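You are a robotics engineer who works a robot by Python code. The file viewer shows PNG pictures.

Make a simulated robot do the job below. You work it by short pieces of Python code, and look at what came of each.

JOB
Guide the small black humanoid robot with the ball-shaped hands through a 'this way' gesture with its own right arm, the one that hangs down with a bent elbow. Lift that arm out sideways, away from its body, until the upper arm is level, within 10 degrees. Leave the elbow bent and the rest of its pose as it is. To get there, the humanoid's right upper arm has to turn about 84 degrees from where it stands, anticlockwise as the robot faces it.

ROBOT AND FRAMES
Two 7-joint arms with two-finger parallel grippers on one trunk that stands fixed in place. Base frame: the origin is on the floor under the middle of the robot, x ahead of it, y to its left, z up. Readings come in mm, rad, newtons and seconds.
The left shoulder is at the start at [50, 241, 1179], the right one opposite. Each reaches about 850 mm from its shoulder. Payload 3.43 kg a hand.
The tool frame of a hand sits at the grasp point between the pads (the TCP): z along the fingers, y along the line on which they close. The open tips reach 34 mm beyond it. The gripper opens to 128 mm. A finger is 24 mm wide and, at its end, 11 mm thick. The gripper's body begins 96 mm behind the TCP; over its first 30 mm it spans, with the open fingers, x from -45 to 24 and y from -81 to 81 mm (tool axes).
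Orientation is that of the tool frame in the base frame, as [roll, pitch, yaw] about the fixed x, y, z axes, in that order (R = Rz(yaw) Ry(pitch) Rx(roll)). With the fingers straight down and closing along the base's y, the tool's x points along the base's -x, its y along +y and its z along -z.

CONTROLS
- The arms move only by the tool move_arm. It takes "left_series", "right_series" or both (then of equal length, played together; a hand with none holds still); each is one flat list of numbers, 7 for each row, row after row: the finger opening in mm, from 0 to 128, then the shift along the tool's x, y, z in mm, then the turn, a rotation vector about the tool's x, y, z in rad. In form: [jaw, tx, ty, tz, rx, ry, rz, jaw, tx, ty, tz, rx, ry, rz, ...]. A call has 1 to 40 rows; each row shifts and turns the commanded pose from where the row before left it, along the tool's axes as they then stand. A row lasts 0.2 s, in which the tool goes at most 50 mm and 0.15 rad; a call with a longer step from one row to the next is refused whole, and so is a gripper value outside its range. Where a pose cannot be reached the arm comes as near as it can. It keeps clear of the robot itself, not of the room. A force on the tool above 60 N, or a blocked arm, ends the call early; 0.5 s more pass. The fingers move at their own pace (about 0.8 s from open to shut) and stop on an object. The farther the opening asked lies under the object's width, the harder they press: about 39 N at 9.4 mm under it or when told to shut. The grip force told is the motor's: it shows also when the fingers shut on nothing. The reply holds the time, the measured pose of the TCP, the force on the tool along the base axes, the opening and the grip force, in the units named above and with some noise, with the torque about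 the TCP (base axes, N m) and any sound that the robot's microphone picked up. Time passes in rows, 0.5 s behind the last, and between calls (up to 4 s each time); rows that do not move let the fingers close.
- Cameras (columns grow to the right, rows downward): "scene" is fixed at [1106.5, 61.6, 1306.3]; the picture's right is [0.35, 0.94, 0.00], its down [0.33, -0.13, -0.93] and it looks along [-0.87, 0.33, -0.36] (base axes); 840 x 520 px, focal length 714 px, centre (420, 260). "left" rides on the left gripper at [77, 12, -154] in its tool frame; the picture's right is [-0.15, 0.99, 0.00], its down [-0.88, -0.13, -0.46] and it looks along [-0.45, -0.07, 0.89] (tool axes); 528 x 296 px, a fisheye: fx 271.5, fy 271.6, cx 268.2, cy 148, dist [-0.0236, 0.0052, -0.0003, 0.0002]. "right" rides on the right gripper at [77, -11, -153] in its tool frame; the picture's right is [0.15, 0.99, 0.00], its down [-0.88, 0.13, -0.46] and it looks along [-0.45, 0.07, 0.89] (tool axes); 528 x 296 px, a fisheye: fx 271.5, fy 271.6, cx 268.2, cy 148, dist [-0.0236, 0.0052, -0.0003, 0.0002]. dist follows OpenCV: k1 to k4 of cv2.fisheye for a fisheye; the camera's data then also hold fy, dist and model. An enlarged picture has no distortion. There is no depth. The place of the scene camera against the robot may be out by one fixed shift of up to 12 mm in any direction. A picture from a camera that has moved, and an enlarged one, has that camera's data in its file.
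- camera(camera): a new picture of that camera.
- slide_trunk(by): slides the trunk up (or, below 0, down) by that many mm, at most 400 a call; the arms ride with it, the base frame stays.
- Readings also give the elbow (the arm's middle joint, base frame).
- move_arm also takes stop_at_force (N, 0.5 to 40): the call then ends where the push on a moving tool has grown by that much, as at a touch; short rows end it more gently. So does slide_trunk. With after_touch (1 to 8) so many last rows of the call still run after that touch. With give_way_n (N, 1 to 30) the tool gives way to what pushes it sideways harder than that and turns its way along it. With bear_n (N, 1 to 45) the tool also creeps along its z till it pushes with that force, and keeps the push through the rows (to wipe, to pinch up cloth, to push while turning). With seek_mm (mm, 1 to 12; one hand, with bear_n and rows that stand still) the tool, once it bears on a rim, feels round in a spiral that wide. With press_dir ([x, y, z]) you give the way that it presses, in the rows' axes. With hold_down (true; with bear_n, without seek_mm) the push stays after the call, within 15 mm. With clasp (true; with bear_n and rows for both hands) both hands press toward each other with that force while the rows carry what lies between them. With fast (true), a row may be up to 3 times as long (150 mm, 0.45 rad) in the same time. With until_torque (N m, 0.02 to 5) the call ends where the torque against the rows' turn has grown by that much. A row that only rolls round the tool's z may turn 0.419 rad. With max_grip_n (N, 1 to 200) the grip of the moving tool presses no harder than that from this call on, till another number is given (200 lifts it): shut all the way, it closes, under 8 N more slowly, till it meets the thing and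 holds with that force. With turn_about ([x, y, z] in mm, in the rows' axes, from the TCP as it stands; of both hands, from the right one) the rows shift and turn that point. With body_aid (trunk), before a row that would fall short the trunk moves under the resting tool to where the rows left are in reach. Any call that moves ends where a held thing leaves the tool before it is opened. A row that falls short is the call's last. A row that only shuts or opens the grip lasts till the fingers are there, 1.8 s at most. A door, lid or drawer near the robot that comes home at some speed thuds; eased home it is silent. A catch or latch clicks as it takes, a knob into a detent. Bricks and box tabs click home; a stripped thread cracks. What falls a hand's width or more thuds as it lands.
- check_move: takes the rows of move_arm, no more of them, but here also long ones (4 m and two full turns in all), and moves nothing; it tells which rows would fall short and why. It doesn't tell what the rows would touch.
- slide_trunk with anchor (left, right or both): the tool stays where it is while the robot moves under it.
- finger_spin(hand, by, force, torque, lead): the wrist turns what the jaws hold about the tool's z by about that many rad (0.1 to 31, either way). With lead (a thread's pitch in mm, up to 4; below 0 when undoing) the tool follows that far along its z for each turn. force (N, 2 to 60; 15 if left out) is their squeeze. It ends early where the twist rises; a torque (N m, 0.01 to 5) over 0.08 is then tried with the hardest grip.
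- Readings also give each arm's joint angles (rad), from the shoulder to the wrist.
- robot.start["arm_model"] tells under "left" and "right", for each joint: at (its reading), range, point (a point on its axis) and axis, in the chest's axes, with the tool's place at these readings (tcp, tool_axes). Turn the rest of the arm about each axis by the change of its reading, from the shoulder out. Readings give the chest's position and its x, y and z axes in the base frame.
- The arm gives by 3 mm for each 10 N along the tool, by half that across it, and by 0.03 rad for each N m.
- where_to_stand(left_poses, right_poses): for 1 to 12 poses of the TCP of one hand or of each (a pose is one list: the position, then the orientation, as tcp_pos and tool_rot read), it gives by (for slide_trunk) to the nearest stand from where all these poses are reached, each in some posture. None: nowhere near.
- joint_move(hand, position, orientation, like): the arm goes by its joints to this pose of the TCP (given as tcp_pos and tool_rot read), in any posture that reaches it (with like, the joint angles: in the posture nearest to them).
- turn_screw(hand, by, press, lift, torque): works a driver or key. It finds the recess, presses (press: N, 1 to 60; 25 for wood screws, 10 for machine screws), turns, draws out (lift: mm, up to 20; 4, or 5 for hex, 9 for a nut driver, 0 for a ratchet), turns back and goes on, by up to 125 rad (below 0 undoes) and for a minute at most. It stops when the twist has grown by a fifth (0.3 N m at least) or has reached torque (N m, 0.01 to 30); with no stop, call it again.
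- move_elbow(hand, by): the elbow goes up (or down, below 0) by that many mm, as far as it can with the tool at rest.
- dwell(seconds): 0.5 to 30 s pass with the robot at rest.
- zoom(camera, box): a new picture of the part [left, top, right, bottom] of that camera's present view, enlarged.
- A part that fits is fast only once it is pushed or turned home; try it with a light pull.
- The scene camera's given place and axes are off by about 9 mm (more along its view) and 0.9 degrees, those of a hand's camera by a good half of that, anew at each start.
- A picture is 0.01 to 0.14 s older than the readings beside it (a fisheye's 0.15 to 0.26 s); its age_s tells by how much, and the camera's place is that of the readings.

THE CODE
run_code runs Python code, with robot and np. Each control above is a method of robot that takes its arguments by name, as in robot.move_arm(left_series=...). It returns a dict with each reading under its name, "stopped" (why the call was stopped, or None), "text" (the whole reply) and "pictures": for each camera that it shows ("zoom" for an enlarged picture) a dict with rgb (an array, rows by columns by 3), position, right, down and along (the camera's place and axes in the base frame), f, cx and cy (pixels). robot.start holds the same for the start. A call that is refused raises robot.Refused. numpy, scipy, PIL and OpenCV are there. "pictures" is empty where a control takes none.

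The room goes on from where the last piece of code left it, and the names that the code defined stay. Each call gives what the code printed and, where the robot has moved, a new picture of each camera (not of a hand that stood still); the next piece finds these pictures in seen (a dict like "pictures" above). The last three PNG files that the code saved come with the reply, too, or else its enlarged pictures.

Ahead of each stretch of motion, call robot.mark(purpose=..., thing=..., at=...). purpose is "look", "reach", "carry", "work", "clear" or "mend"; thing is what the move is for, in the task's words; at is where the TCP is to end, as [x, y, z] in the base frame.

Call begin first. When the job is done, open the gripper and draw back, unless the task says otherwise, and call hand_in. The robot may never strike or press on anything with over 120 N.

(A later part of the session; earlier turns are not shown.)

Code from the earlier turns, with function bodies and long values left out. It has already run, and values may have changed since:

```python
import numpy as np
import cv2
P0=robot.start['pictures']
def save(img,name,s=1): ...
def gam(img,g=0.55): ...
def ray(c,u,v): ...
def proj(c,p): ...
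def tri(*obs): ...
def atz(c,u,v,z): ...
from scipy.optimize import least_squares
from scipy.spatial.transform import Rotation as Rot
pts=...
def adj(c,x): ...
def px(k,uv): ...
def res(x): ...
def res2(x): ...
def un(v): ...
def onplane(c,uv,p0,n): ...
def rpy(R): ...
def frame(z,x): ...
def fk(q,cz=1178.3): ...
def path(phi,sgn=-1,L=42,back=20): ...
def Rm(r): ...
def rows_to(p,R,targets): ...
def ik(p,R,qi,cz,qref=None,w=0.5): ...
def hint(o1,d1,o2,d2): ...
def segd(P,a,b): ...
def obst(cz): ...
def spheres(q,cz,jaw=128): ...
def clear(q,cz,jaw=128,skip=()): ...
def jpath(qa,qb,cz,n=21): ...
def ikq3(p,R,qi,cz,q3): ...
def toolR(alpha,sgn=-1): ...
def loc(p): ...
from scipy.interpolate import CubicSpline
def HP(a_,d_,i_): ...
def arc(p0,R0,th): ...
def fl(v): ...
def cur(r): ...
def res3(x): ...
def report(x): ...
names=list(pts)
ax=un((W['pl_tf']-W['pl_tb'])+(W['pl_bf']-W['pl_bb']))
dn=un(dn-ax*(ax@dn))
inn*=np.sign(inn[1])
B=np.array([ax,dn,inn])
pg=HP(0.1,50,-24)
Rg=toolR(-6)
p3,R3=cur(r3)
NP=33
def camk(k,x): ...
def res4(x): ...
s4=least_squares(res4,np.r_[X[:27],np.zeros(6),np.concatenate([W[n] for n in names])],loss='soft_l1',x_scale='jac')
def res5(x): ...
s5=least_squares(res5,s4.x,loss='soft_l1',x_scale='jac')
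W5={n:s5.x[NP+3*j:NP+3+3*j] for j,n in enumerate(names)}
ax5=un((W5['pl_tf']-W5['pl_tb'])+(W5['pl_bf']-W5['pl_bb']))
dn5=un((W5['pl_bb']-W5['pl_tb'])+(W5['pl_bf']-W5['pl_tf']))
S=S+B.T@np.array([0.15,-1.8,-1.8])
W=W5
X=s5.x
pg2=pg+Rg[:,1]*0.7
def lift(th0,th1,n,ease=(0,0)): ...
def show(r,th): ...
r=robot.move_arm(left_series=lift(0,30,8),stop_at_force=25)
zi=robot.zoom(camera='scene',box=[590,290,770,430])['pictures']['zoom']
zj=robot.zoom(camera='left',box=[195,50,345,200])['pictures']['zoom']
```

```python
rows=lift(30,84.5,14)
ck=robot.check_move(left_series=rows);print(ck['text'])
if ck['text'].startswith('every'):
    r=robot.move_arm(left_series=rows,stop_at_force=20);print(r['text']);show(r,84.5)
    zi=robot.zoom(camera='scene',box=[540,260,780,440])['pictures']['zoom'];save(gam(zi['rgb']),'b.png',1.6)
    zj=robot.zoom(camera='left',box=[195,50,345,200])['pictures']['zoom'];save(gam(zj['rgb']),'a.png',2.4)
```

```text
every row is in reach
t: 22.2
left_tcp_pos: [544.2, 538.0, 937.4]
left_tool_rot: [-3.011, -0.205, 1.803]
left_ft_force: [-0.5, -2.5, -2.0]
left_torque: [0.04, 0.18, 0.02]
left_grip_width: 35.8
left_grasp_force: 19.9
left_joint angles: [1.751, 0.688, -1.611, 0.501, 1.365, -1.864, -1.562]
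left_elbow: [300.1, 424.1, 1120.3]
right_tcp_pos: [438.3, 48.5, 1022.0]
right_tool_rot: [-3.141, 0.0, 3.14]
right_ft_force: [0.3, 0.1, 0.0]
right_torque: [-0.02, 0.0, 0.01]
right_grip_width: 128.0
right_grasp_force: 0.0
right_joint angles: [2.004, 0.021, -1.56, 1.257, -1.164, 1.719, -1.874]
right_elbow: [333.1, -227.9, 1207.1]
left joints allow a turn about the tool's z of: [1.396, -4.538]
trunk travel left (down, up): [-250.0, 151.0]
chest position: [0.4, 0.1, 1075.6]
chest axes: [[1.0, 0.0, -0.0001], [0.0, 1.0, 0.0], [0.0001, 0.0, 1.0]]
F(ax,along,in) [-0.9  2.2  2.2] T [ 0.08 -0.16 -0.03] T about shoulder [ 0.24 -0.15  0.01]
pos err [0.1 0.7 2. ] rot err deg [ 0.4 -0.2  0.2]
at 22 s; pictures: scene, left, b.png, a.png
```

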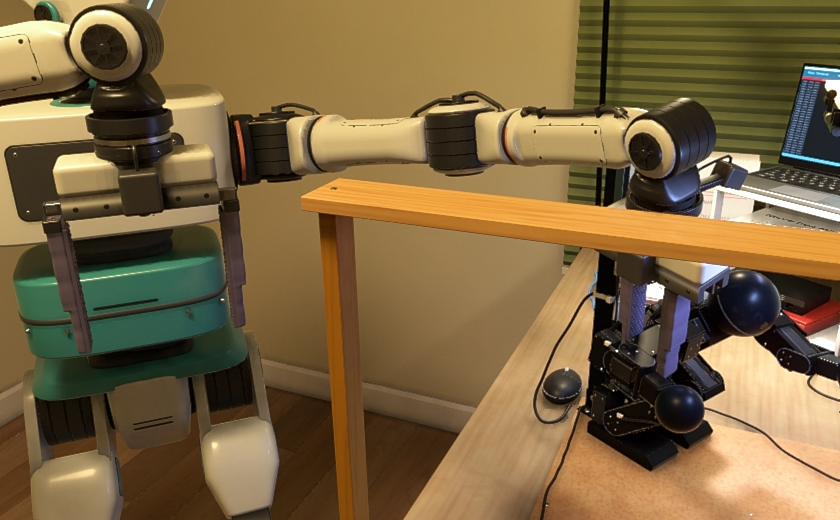

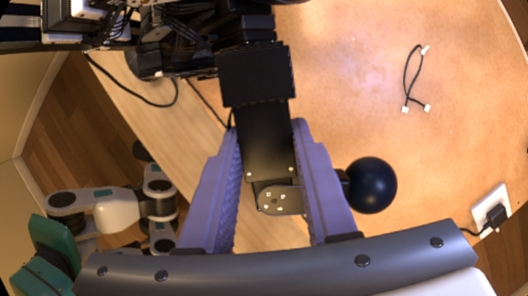

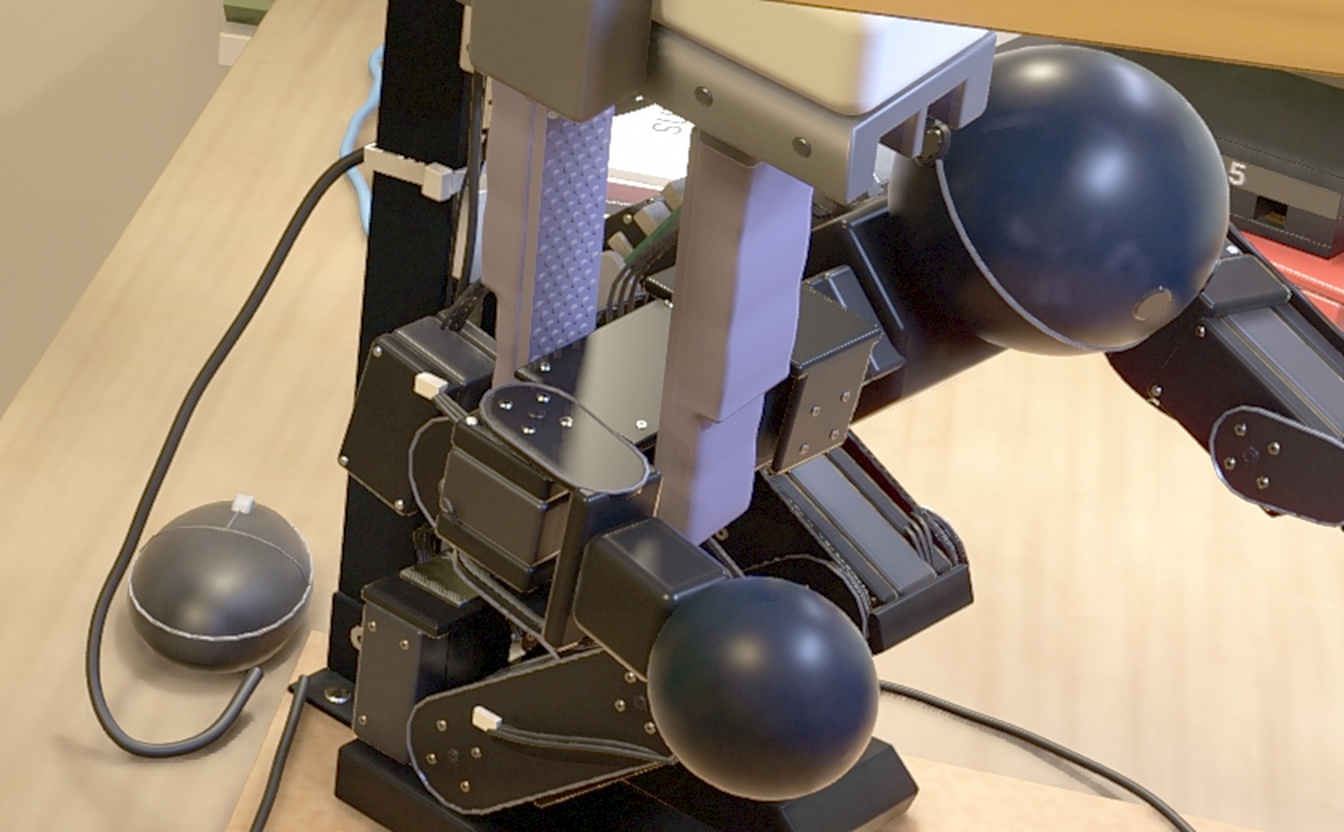

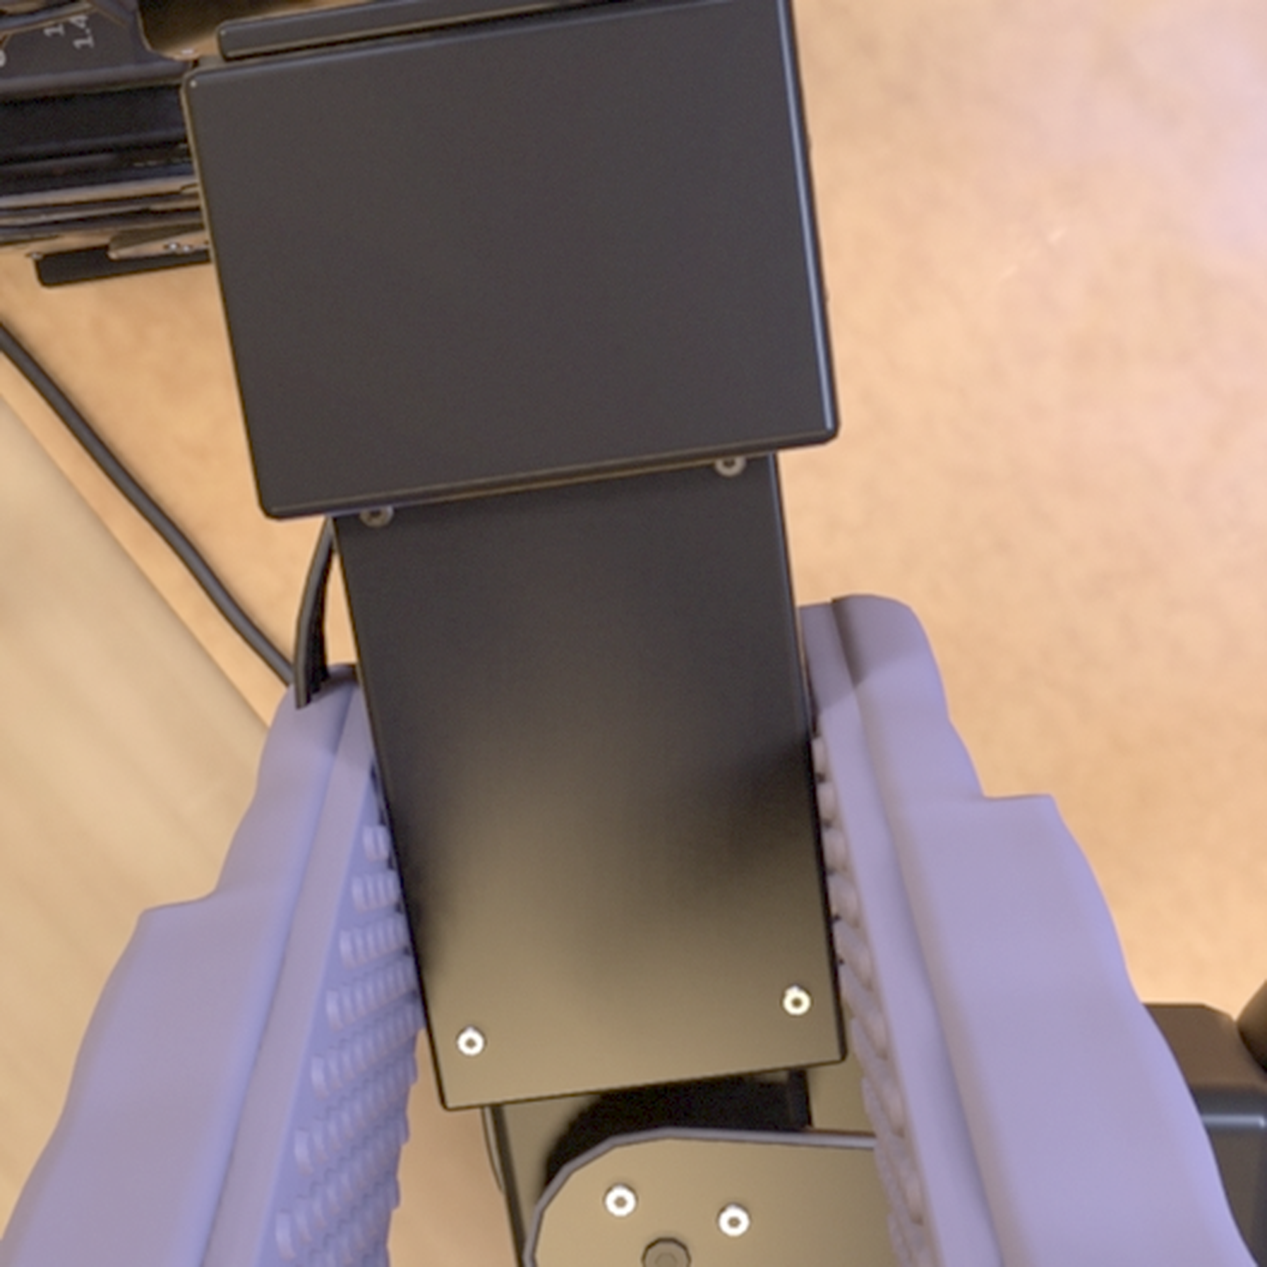

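```python
def fitang(obs):
    def f(x):
        Q=Rot.from_rotvec(-ax*np.radians(x[0])).as_matrix()
        return np.concatenate([proj(c,S+Q@(W[n]-S))-((np.array(uv)+.5)/s-.5) for c,s,n,uv in obs])
    s=least_squares(f,[80.]);Q=Rot.from_rotvec(-ax*np.radians(s.x[0])).as_matrix()
    return s.x.round(1),'upper arm elevation',np.degrees(np.arcsin((Q@dn)[2])).round(1),s.fun.round(1)
ci=adj(zi,X[:6])
print(fitang([(ci,1.6,'elb',(537,412)),(ci,1.6,'pl_bb',(545,367)),(ci,1.6,'pl_bf',(641,424)),(ci,1.6,'ball',(764,688)),(ci,1.6,'e1',(542,398)),(ci,1.6,'e2',(567,422)),(ci,1.6,'e3',(529,429)),(ci,1.6,'e4',(505,405))]))
for n in('sh_of','hipcon','hs1','hs2','lelb','shincon'): print(n,((proj(ci,W[n])+.5)*1.6).round(0))
```

```text
(array([78.6]), 'upper arm elevation', np.float64(-4.9), array([3.4, 2.1, 3.9, 0.3, 4.3, 1. , 4.5, 1.8, 4.7, 0.4, 3.9, 1. , 3. , 2.6, 3.6, 1.4]))
sh_of [802. 369.]
hipcon [433. 389.]
hs1 [380. 355.]
hs2 [348. 464.]
lelb [1255.  450.]
shincon [492. 721.]
at 22 s; pictures: none, as the robot has not moved
```

```python
pa,Ra=arc(pg2,Rg,84.5)
tg=[]
for t in (1/3,2/3,1):
    p,R=arc(pg2,Rg,84.5+2.5*t);Q=Rot.from_rotvec(-ax*np.radians(86)).as_matrix()
    tg.append((0,p-Q@inn*2.0*t,R))
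rows=rows_to(pa,Ra,tg)
ck=robot.check_move(left_series=rows);print(ck['text'])
if ck['text'].startswith('every'):
    robot.mark(purpose='work',thing="the humanoid's right upper arm",at=fl(tg[-1][1]))
    r=robot.move_arm(left_series=rows,stop_at_force=12);print(r['text']);show(r,87);cmd=tg[-1][1:]
    zi=robot.zoom(camera='scene',box=[540,260,780,440])['pictures']['zoom'];save(gam(zi['rgb']),'b.png',1.6)
    zj=robot.zoom(camera='left',box=[195,50,345,200])['pictures']['zoom'];save(gam(zj['rgb']),'a.png',2.4)
```

```text
every row is in reach
t: 23.2
left_tcp_pos: [544.3, 540.4, 940.4]
left_tool_rot: [-3.01, -0.153, 1.811]
left_ft_force: [-4.2, -6.1, -5.9]
left_torque: [-0.13, -0.12, 0.13]
left_grip_width: 35.8
left_grasp_force: 19.8
left_joint angles: [1.754, 0.663, -1.593, 0.407, 1.382, -1.866, -1.62]
left_elbow: [303.2, 415.8, 1121.8]
right_tcp_pos: [438.2, 48.4, 1022.2]
right_tool_rot: [-3.141, 0.0, 3.14]
right_ft_force: [0.1, -0.3, 0.4]
right_torque: [0.03, 0.0, 0.0]
right_grip_width: 128.0
right_grasp_force: 0.0
right_joint angles: [2.004, 0.021, -1.56, 1.257, -1.164, 1.719, -1.874]
right_elbow: [333.1, -227.9, 1207.1]
left joints allow a turn about the tool's z of: [1.396, -4.538]
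trunk travel left (down, up): [-250.0, 151.0]
chest position: [0.3, -0.1, 1075.6]
chest axes: [[1.0, 0.0, 0.0], [0.0, 1.0, 0.0002], [0.0, -0.0002, 1.0]]
F(ax,along,in) [-4.9  4.4  6.8] T [-0.17  0.09 -0.1 ] T about shoulder [0.27 0.18 0.15]
pos err [ 0.4 -0.6  1.1] rot err deg [-0.1 -0.3  0.1]
at 23 s; pictures: scene, left, b.png, a.png
```

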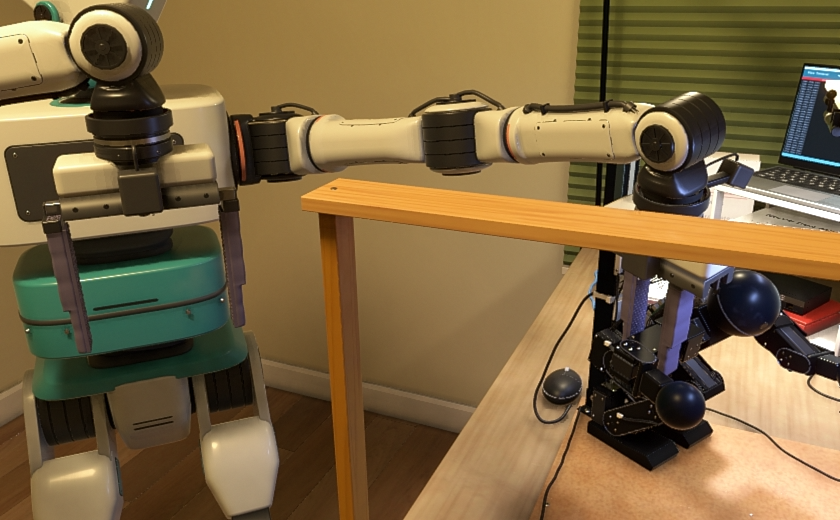

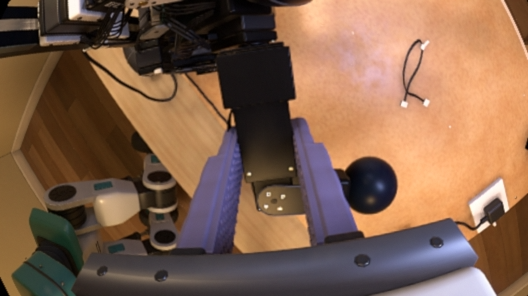

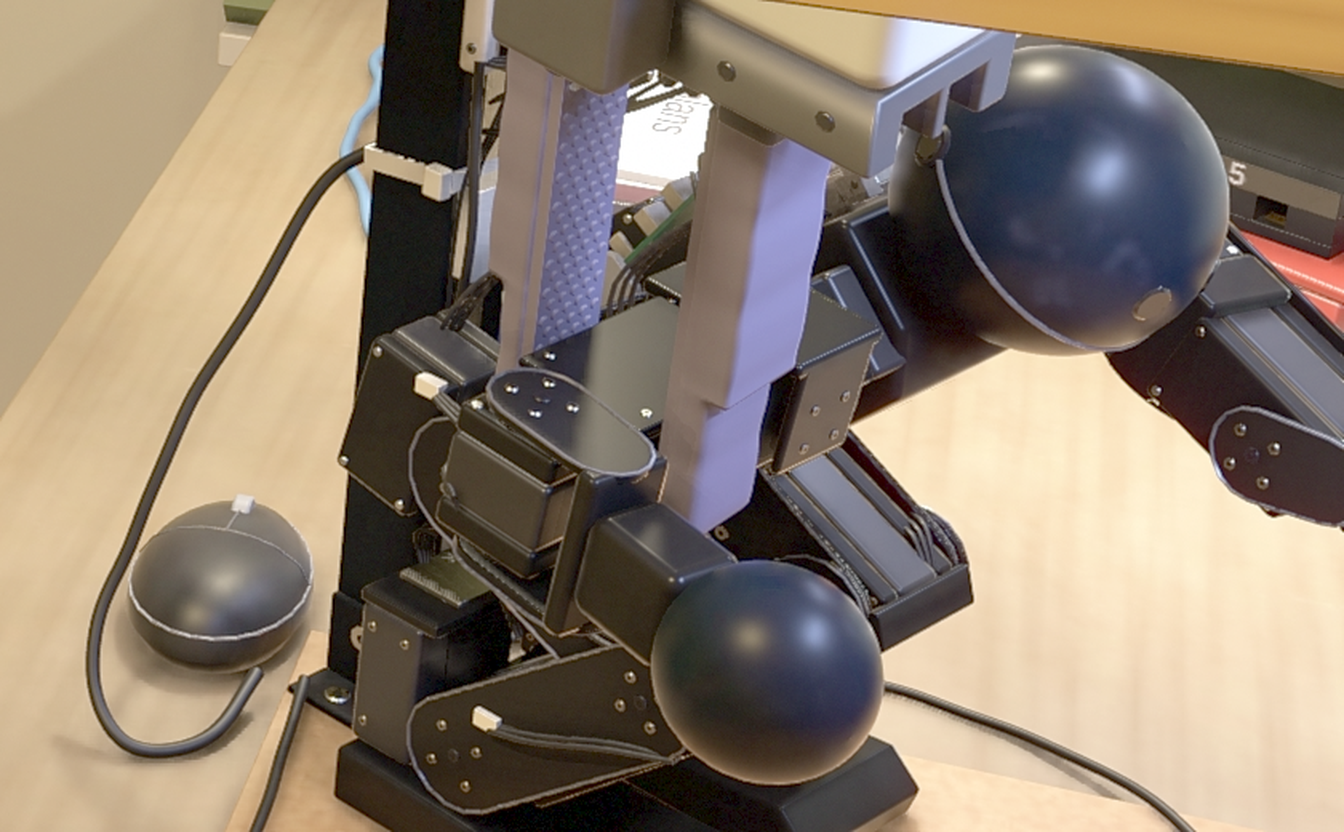

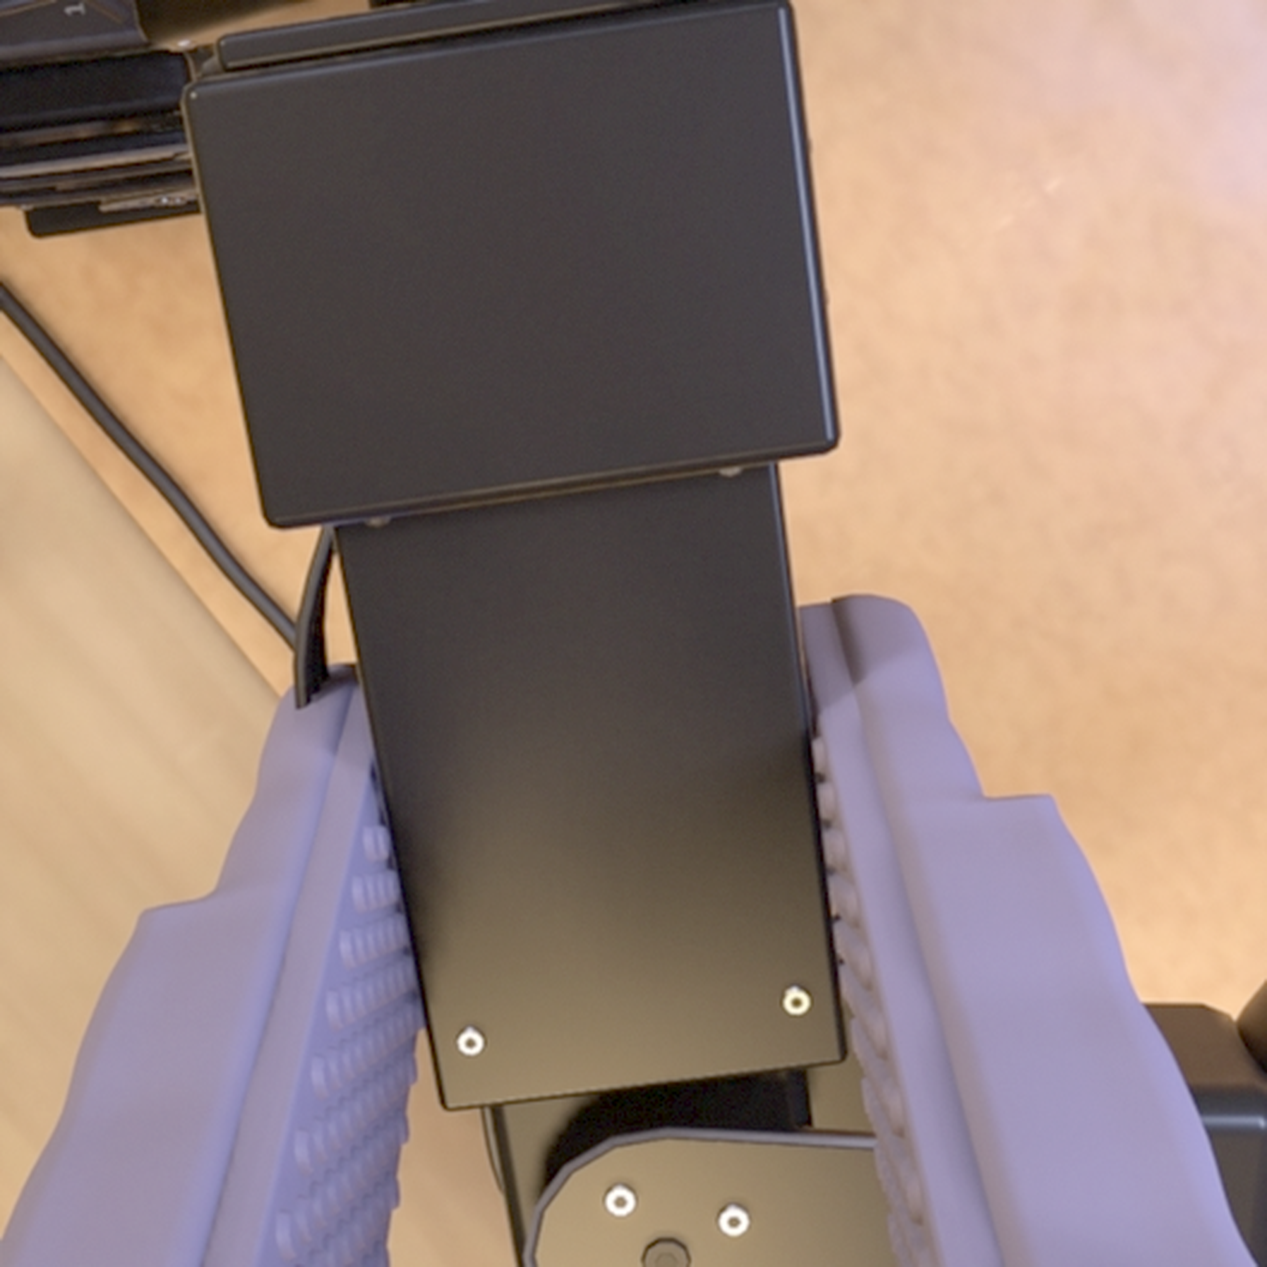

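```python
ci=adj(zi,X[:6])
print(fitang([(ci,1.6,'elb',(543,398)),(ci,1.6,'pl_bb',(551,356)),(ci,1.6,'pl_bf',(646,413)),(ci,1.6,'ball',(768,671)),(ci,1.6,'e1',(549,384)),(ci,1.6,'e2',(573,408)),(ci,1.6,'e3',(535,413)),(ci,1.6,'e4',(512,390))]))
pc,Rc=cmd
Q=Rot.from_rotvec(-ax*np.radians(84)).as_matrix();up=-Q@inn
wp=np.array([np.r_[pc,81],np.r_[pc+up*28,72],np.r_[pc+up*58-ax*3+Q@dn*6,64],np.r_[500,485,1030,66],np.r_[440,430,1045,72]])
sp=CubicSpline([0,.2,.42,.72,1],wp,bc_type='natural')
N=14;u=np.linspace(0,1,N+1)[1:];u=0.6*u+0.4*(3*u**2-2*u**3)
tg=[(66,pc,Rc)]*3+[(66+30*max(0,(t-.45)/.55),sp(t)[:3],toolR(sp(t)[3])) for t in u]
print(np.degrees(Rot.from_matrix(toolR(81)@Rc.T).magnitude()))
q=np.array(r['left_joint angles']);Bq=(Q@B.T).T
for j,p,R in tg[2:]:
    q,e=ik(p,R,q,1075.6);print(round(j),(Bq@(p+R[:,2]*34-S)).round(0),q.round(2),round(e,1),clear(q,1075.6,j,skip=('harm','hfore','torso')))
rows=rows_to(pc,Rc,tg)
ck=robot.check_move(left_series=rows);print(ck['text'])
if ck['text'].startswith('every'):
    robot.mark(purpose='clear',thing="the humanoid's right upper arm",at=fl(tg[-1][1]))
    r=robot.move_arm(left_series=rows);print(r['text'])
    zi=robot.zoom(camera='scene',box=[540,260,780,440])['pictures']['zoom'];save(gam(zi['rgb']),'b.png',1.6)
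```

```text
(array([81.2]), 'upper arm elevation', np.float64(-2.3), array([3.2, 1.5, 3. , 0.3, 4.1, 0.9, 4.5, 2.8, 3.8, 0.5, 3.7, 0.6, 3. , 2.5, 2.9, 1.1]))
5.2609915998131465e-15
66 [ 1. 45.  7.] [ 1.76  0.66 -1.59  0.39  1.38 -1.86 -1.62] 0.0 (60, 'head')
66 [ 0. 44. -0.] [ 1.77  0.65 -1.61  0.41  1.36 -1.87 -1.61] 0.0 (59, 'head')
66 [ 0. 42. -9.] [ 1.79  0.64 -1.63  0.42  1.33 -1.88 -1.61] 0.0 (56, 'head')
66 [  0.  40. -19.] [ 1.8   0.61 -1.66  0.41  1.3  -1.89 -1.61] 0.0 (53, 'head')
66 [  2.  39. -30.] [ 1.81  0.57 -1.69  0.38  1.27 -1.89 -1.62] 0.0 (51, 'head')
66 [  2.  38. -43.] [ 1.83  0.54 -1.71  0.36  1.23 -1.9  -1.64] 0.0 (51, 'head')
66 [ -2.  41. -54.] [ 1.85  0.55 -1.73  0.42  1.22 -1.93 -1.6 ] 0.0 (54, 'head')
69 [-14.  48. -62.] [ 1.88  0.61 -1.75  0.59  1.24 -1.98 -1.51] 0.0 (63, 'head')
73 [-32.  59. -69.] [ 1.99  0.67 -1.93  0.77  1.43 -1.98 -1.4 ] 0.0 (75, 'head')
78 [-53.  71. -73.] [ 2.09  0.72 -2.04  0.93  1.56 -1.98 -1.3 ] 0.0 (83, 'rail1')
82 [-75.  83. -75.] [ 2.17  0.76 -2.11  1.06  1.65 -1.98 -1.21] 0.0 (88, 'rail1')
86 [-94.  94. -77.] [ 2.24  0.79 -2.15  1.17  1.73 -1.98 -1.13] 0.0 (93, 'rail1')
90 [-112.  104.  -77.] [ 2.3   0.82 -2.17  1.26  1.78 -1.98 -1.07] 0.0 (98, 'rail1')
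93 [-128.  113.  -78.] [ 2.34  0.84 -2.19  1.34  1.83 -1.98 -1.02] 0.0 (103, 'rail1')
96 [-140.  120.  -79.] [ 2.38  0.86 -2.2   1.39  1.86 -1.98 -0.98] 0.0 (107, 'rail1')
every row is in reach
t: 27.9
left_tcp_pos: [440.5, 430.7, 1043.7]
left_tool_rot: [-3.012, -0.315, 1.79]
left_ft_force: [0.8, -0.6, -1.1]
left_torque: [-0.01, 0.02, -0.02]
left_grip_width: 95.8
left_grasp_force: 0.0
left_joint angles: [2.32, 0.887, -2.098, 1.398, 1.808, -2.021, -0.967]
left_elbow: [211.3, 469.8, 1208.4]
right_tcp_pos: [438.3, 48.5, 1022.1]
right_tool_rot: [-3.141, 0.0, 3.14]
right_ft_force: [0.4, -1.5, 0.1]
right_torque: [0.01, 0.01, -0.01]
right_grip_width: 128.0
right_grasp_force: 0.0
right_joint angles: [2.004, 0.021, -1.559, 1.253, -1.162, 1.721, -1.876]
right_elbow: [332.6, -229.6, 1208.3]
left joints allow a turn about the tool's z of: [1.92, -4.014]
trunk travel left (down, up): [-247.0, 154.0]
chest position: [0.2, 0.5, 1073.9]
chest axes: [[1.0, 0.0, 0.0], [0.0, 1.0, 0.0], [0.0, 0.0, 1.0]]
at 28 s; pictures: scene, left, b.png
```

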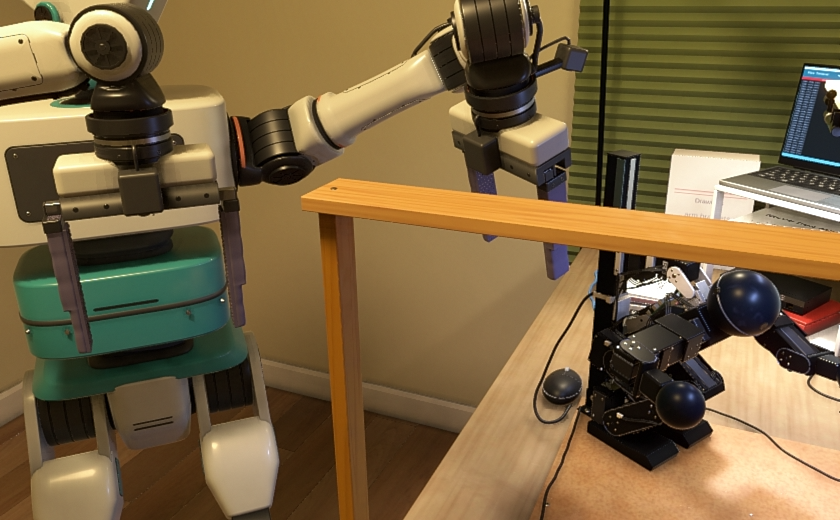

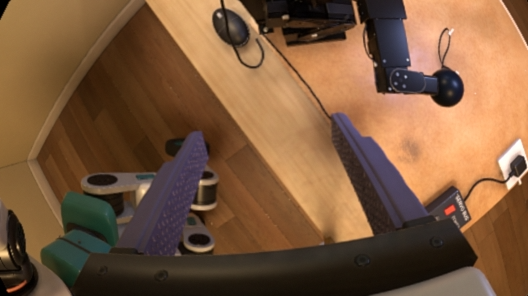

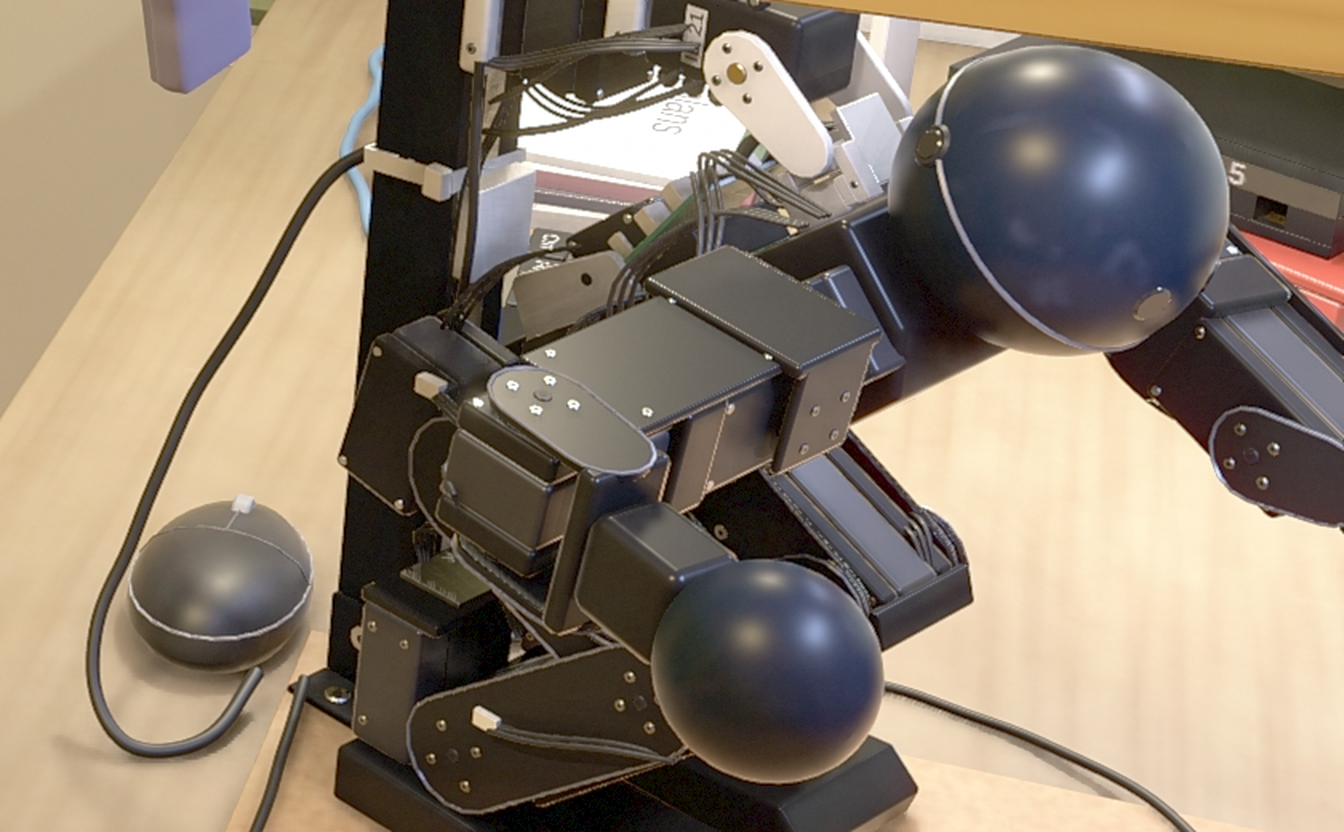

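```python
rr=robot.dwell(seconds=3)
zk=robot.zoom(camera='scene',box=[540,260,780,440])['pictures']['zoom']
d=np.abs(cv2.GaussianBlur(zk['rgb'],(5,5),0).astype(int)-cv2.GaussianBlur(zi['rgb'],(5,5),0).astype(int)).max(2);print('changed px',(d>30).sum())
ck_=adj(zk,X[:6])
print(fitang([(ck_,1.6,'elb',(543,395)),(ck_,1.6,'pl_bb',(550,353)),(ck_,1.6,'pl_bf',(647,412)),(ck_,1.6,'ball',(768,671)),(ck_,1.6,'e1',(550,380)),(ck_,1.6,'e2',(574,405)),(ck_,1.6,'e3',(536,410)),(ck_,1.6,'e4',(513,385))]))
now=robot.camera(camera='scene')['pictures']['scene']['rgb']
save(np.hstack([P0['scene']['rgb'][220:,520:],now[220:,520:]]),'a.png',2)
zl2=robot.zoom(camera='left',box=[350,0,480,120])['pictures']['zoom'];save(gam(zl2['rgb'],.7),'b.png',1.8)
```

```text
changed px 0
(array([81.7]), 'upper arm elevation', np.float64(-1.8), array([3.9, 1.6, 4.1, 1. , 4.1, 0.2, 4.9, 1. , 3.8, 1.4, 3.7, 0.9, 3. , 2.5, 2.9, 2.5]))
at 31 s; pictures: scene, a.png, b.png
```

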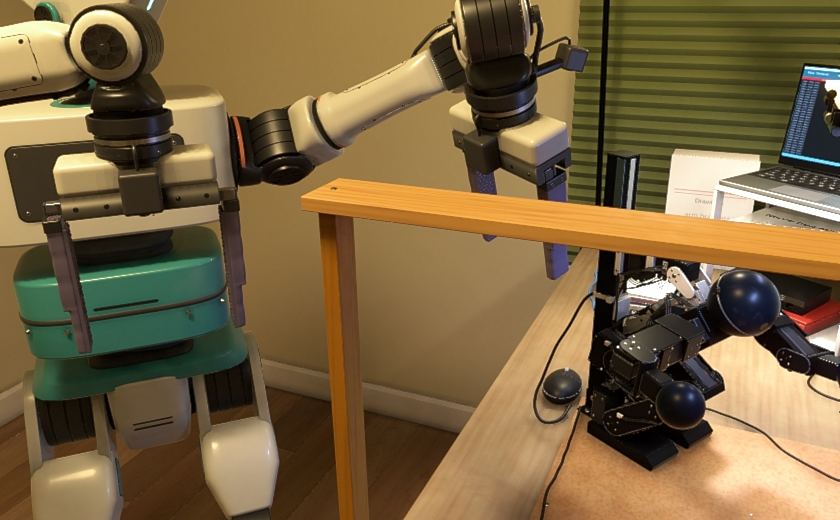

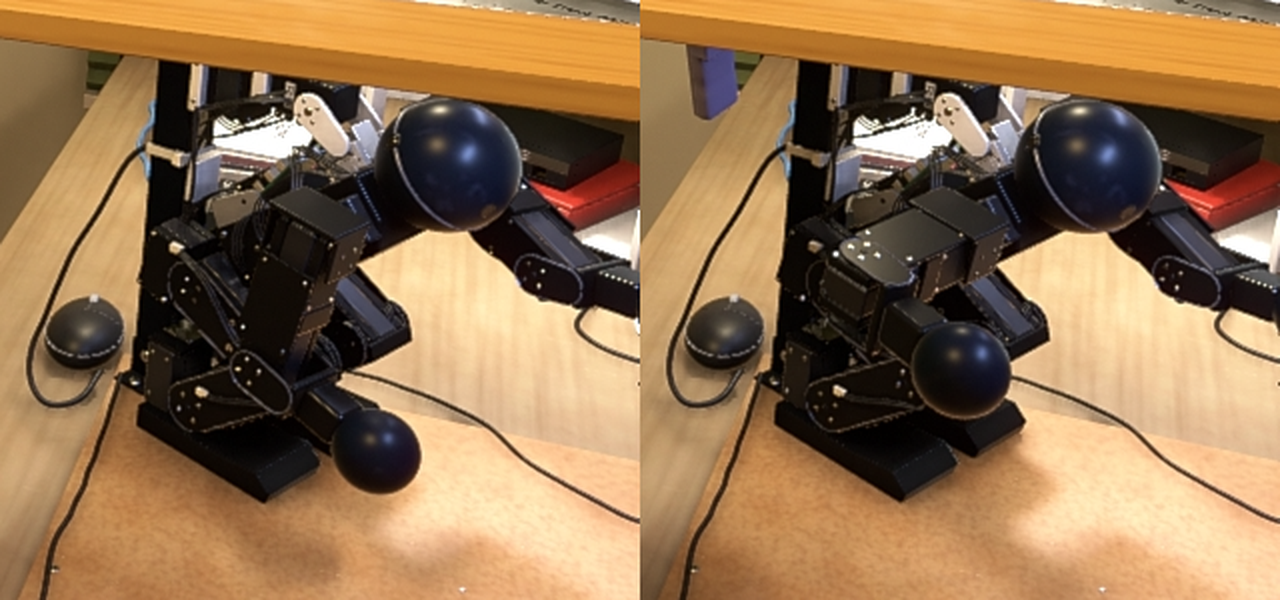

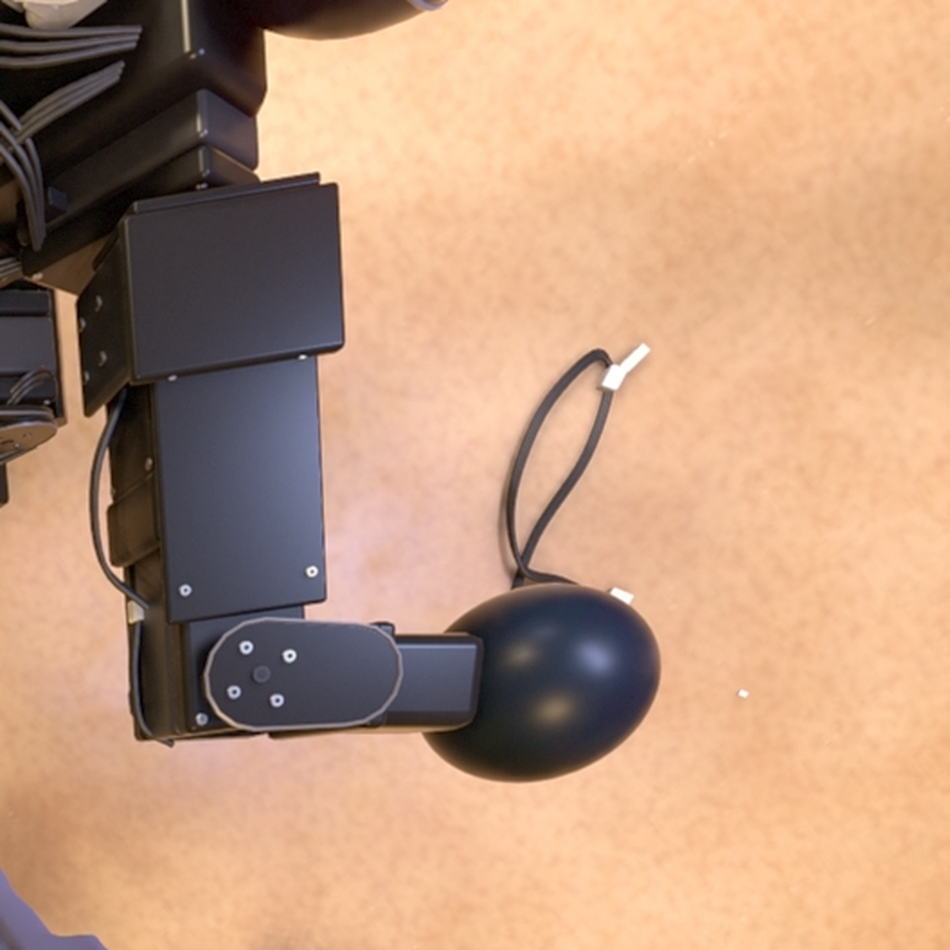

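Request:
hand_in()

```text
Handed in.
```

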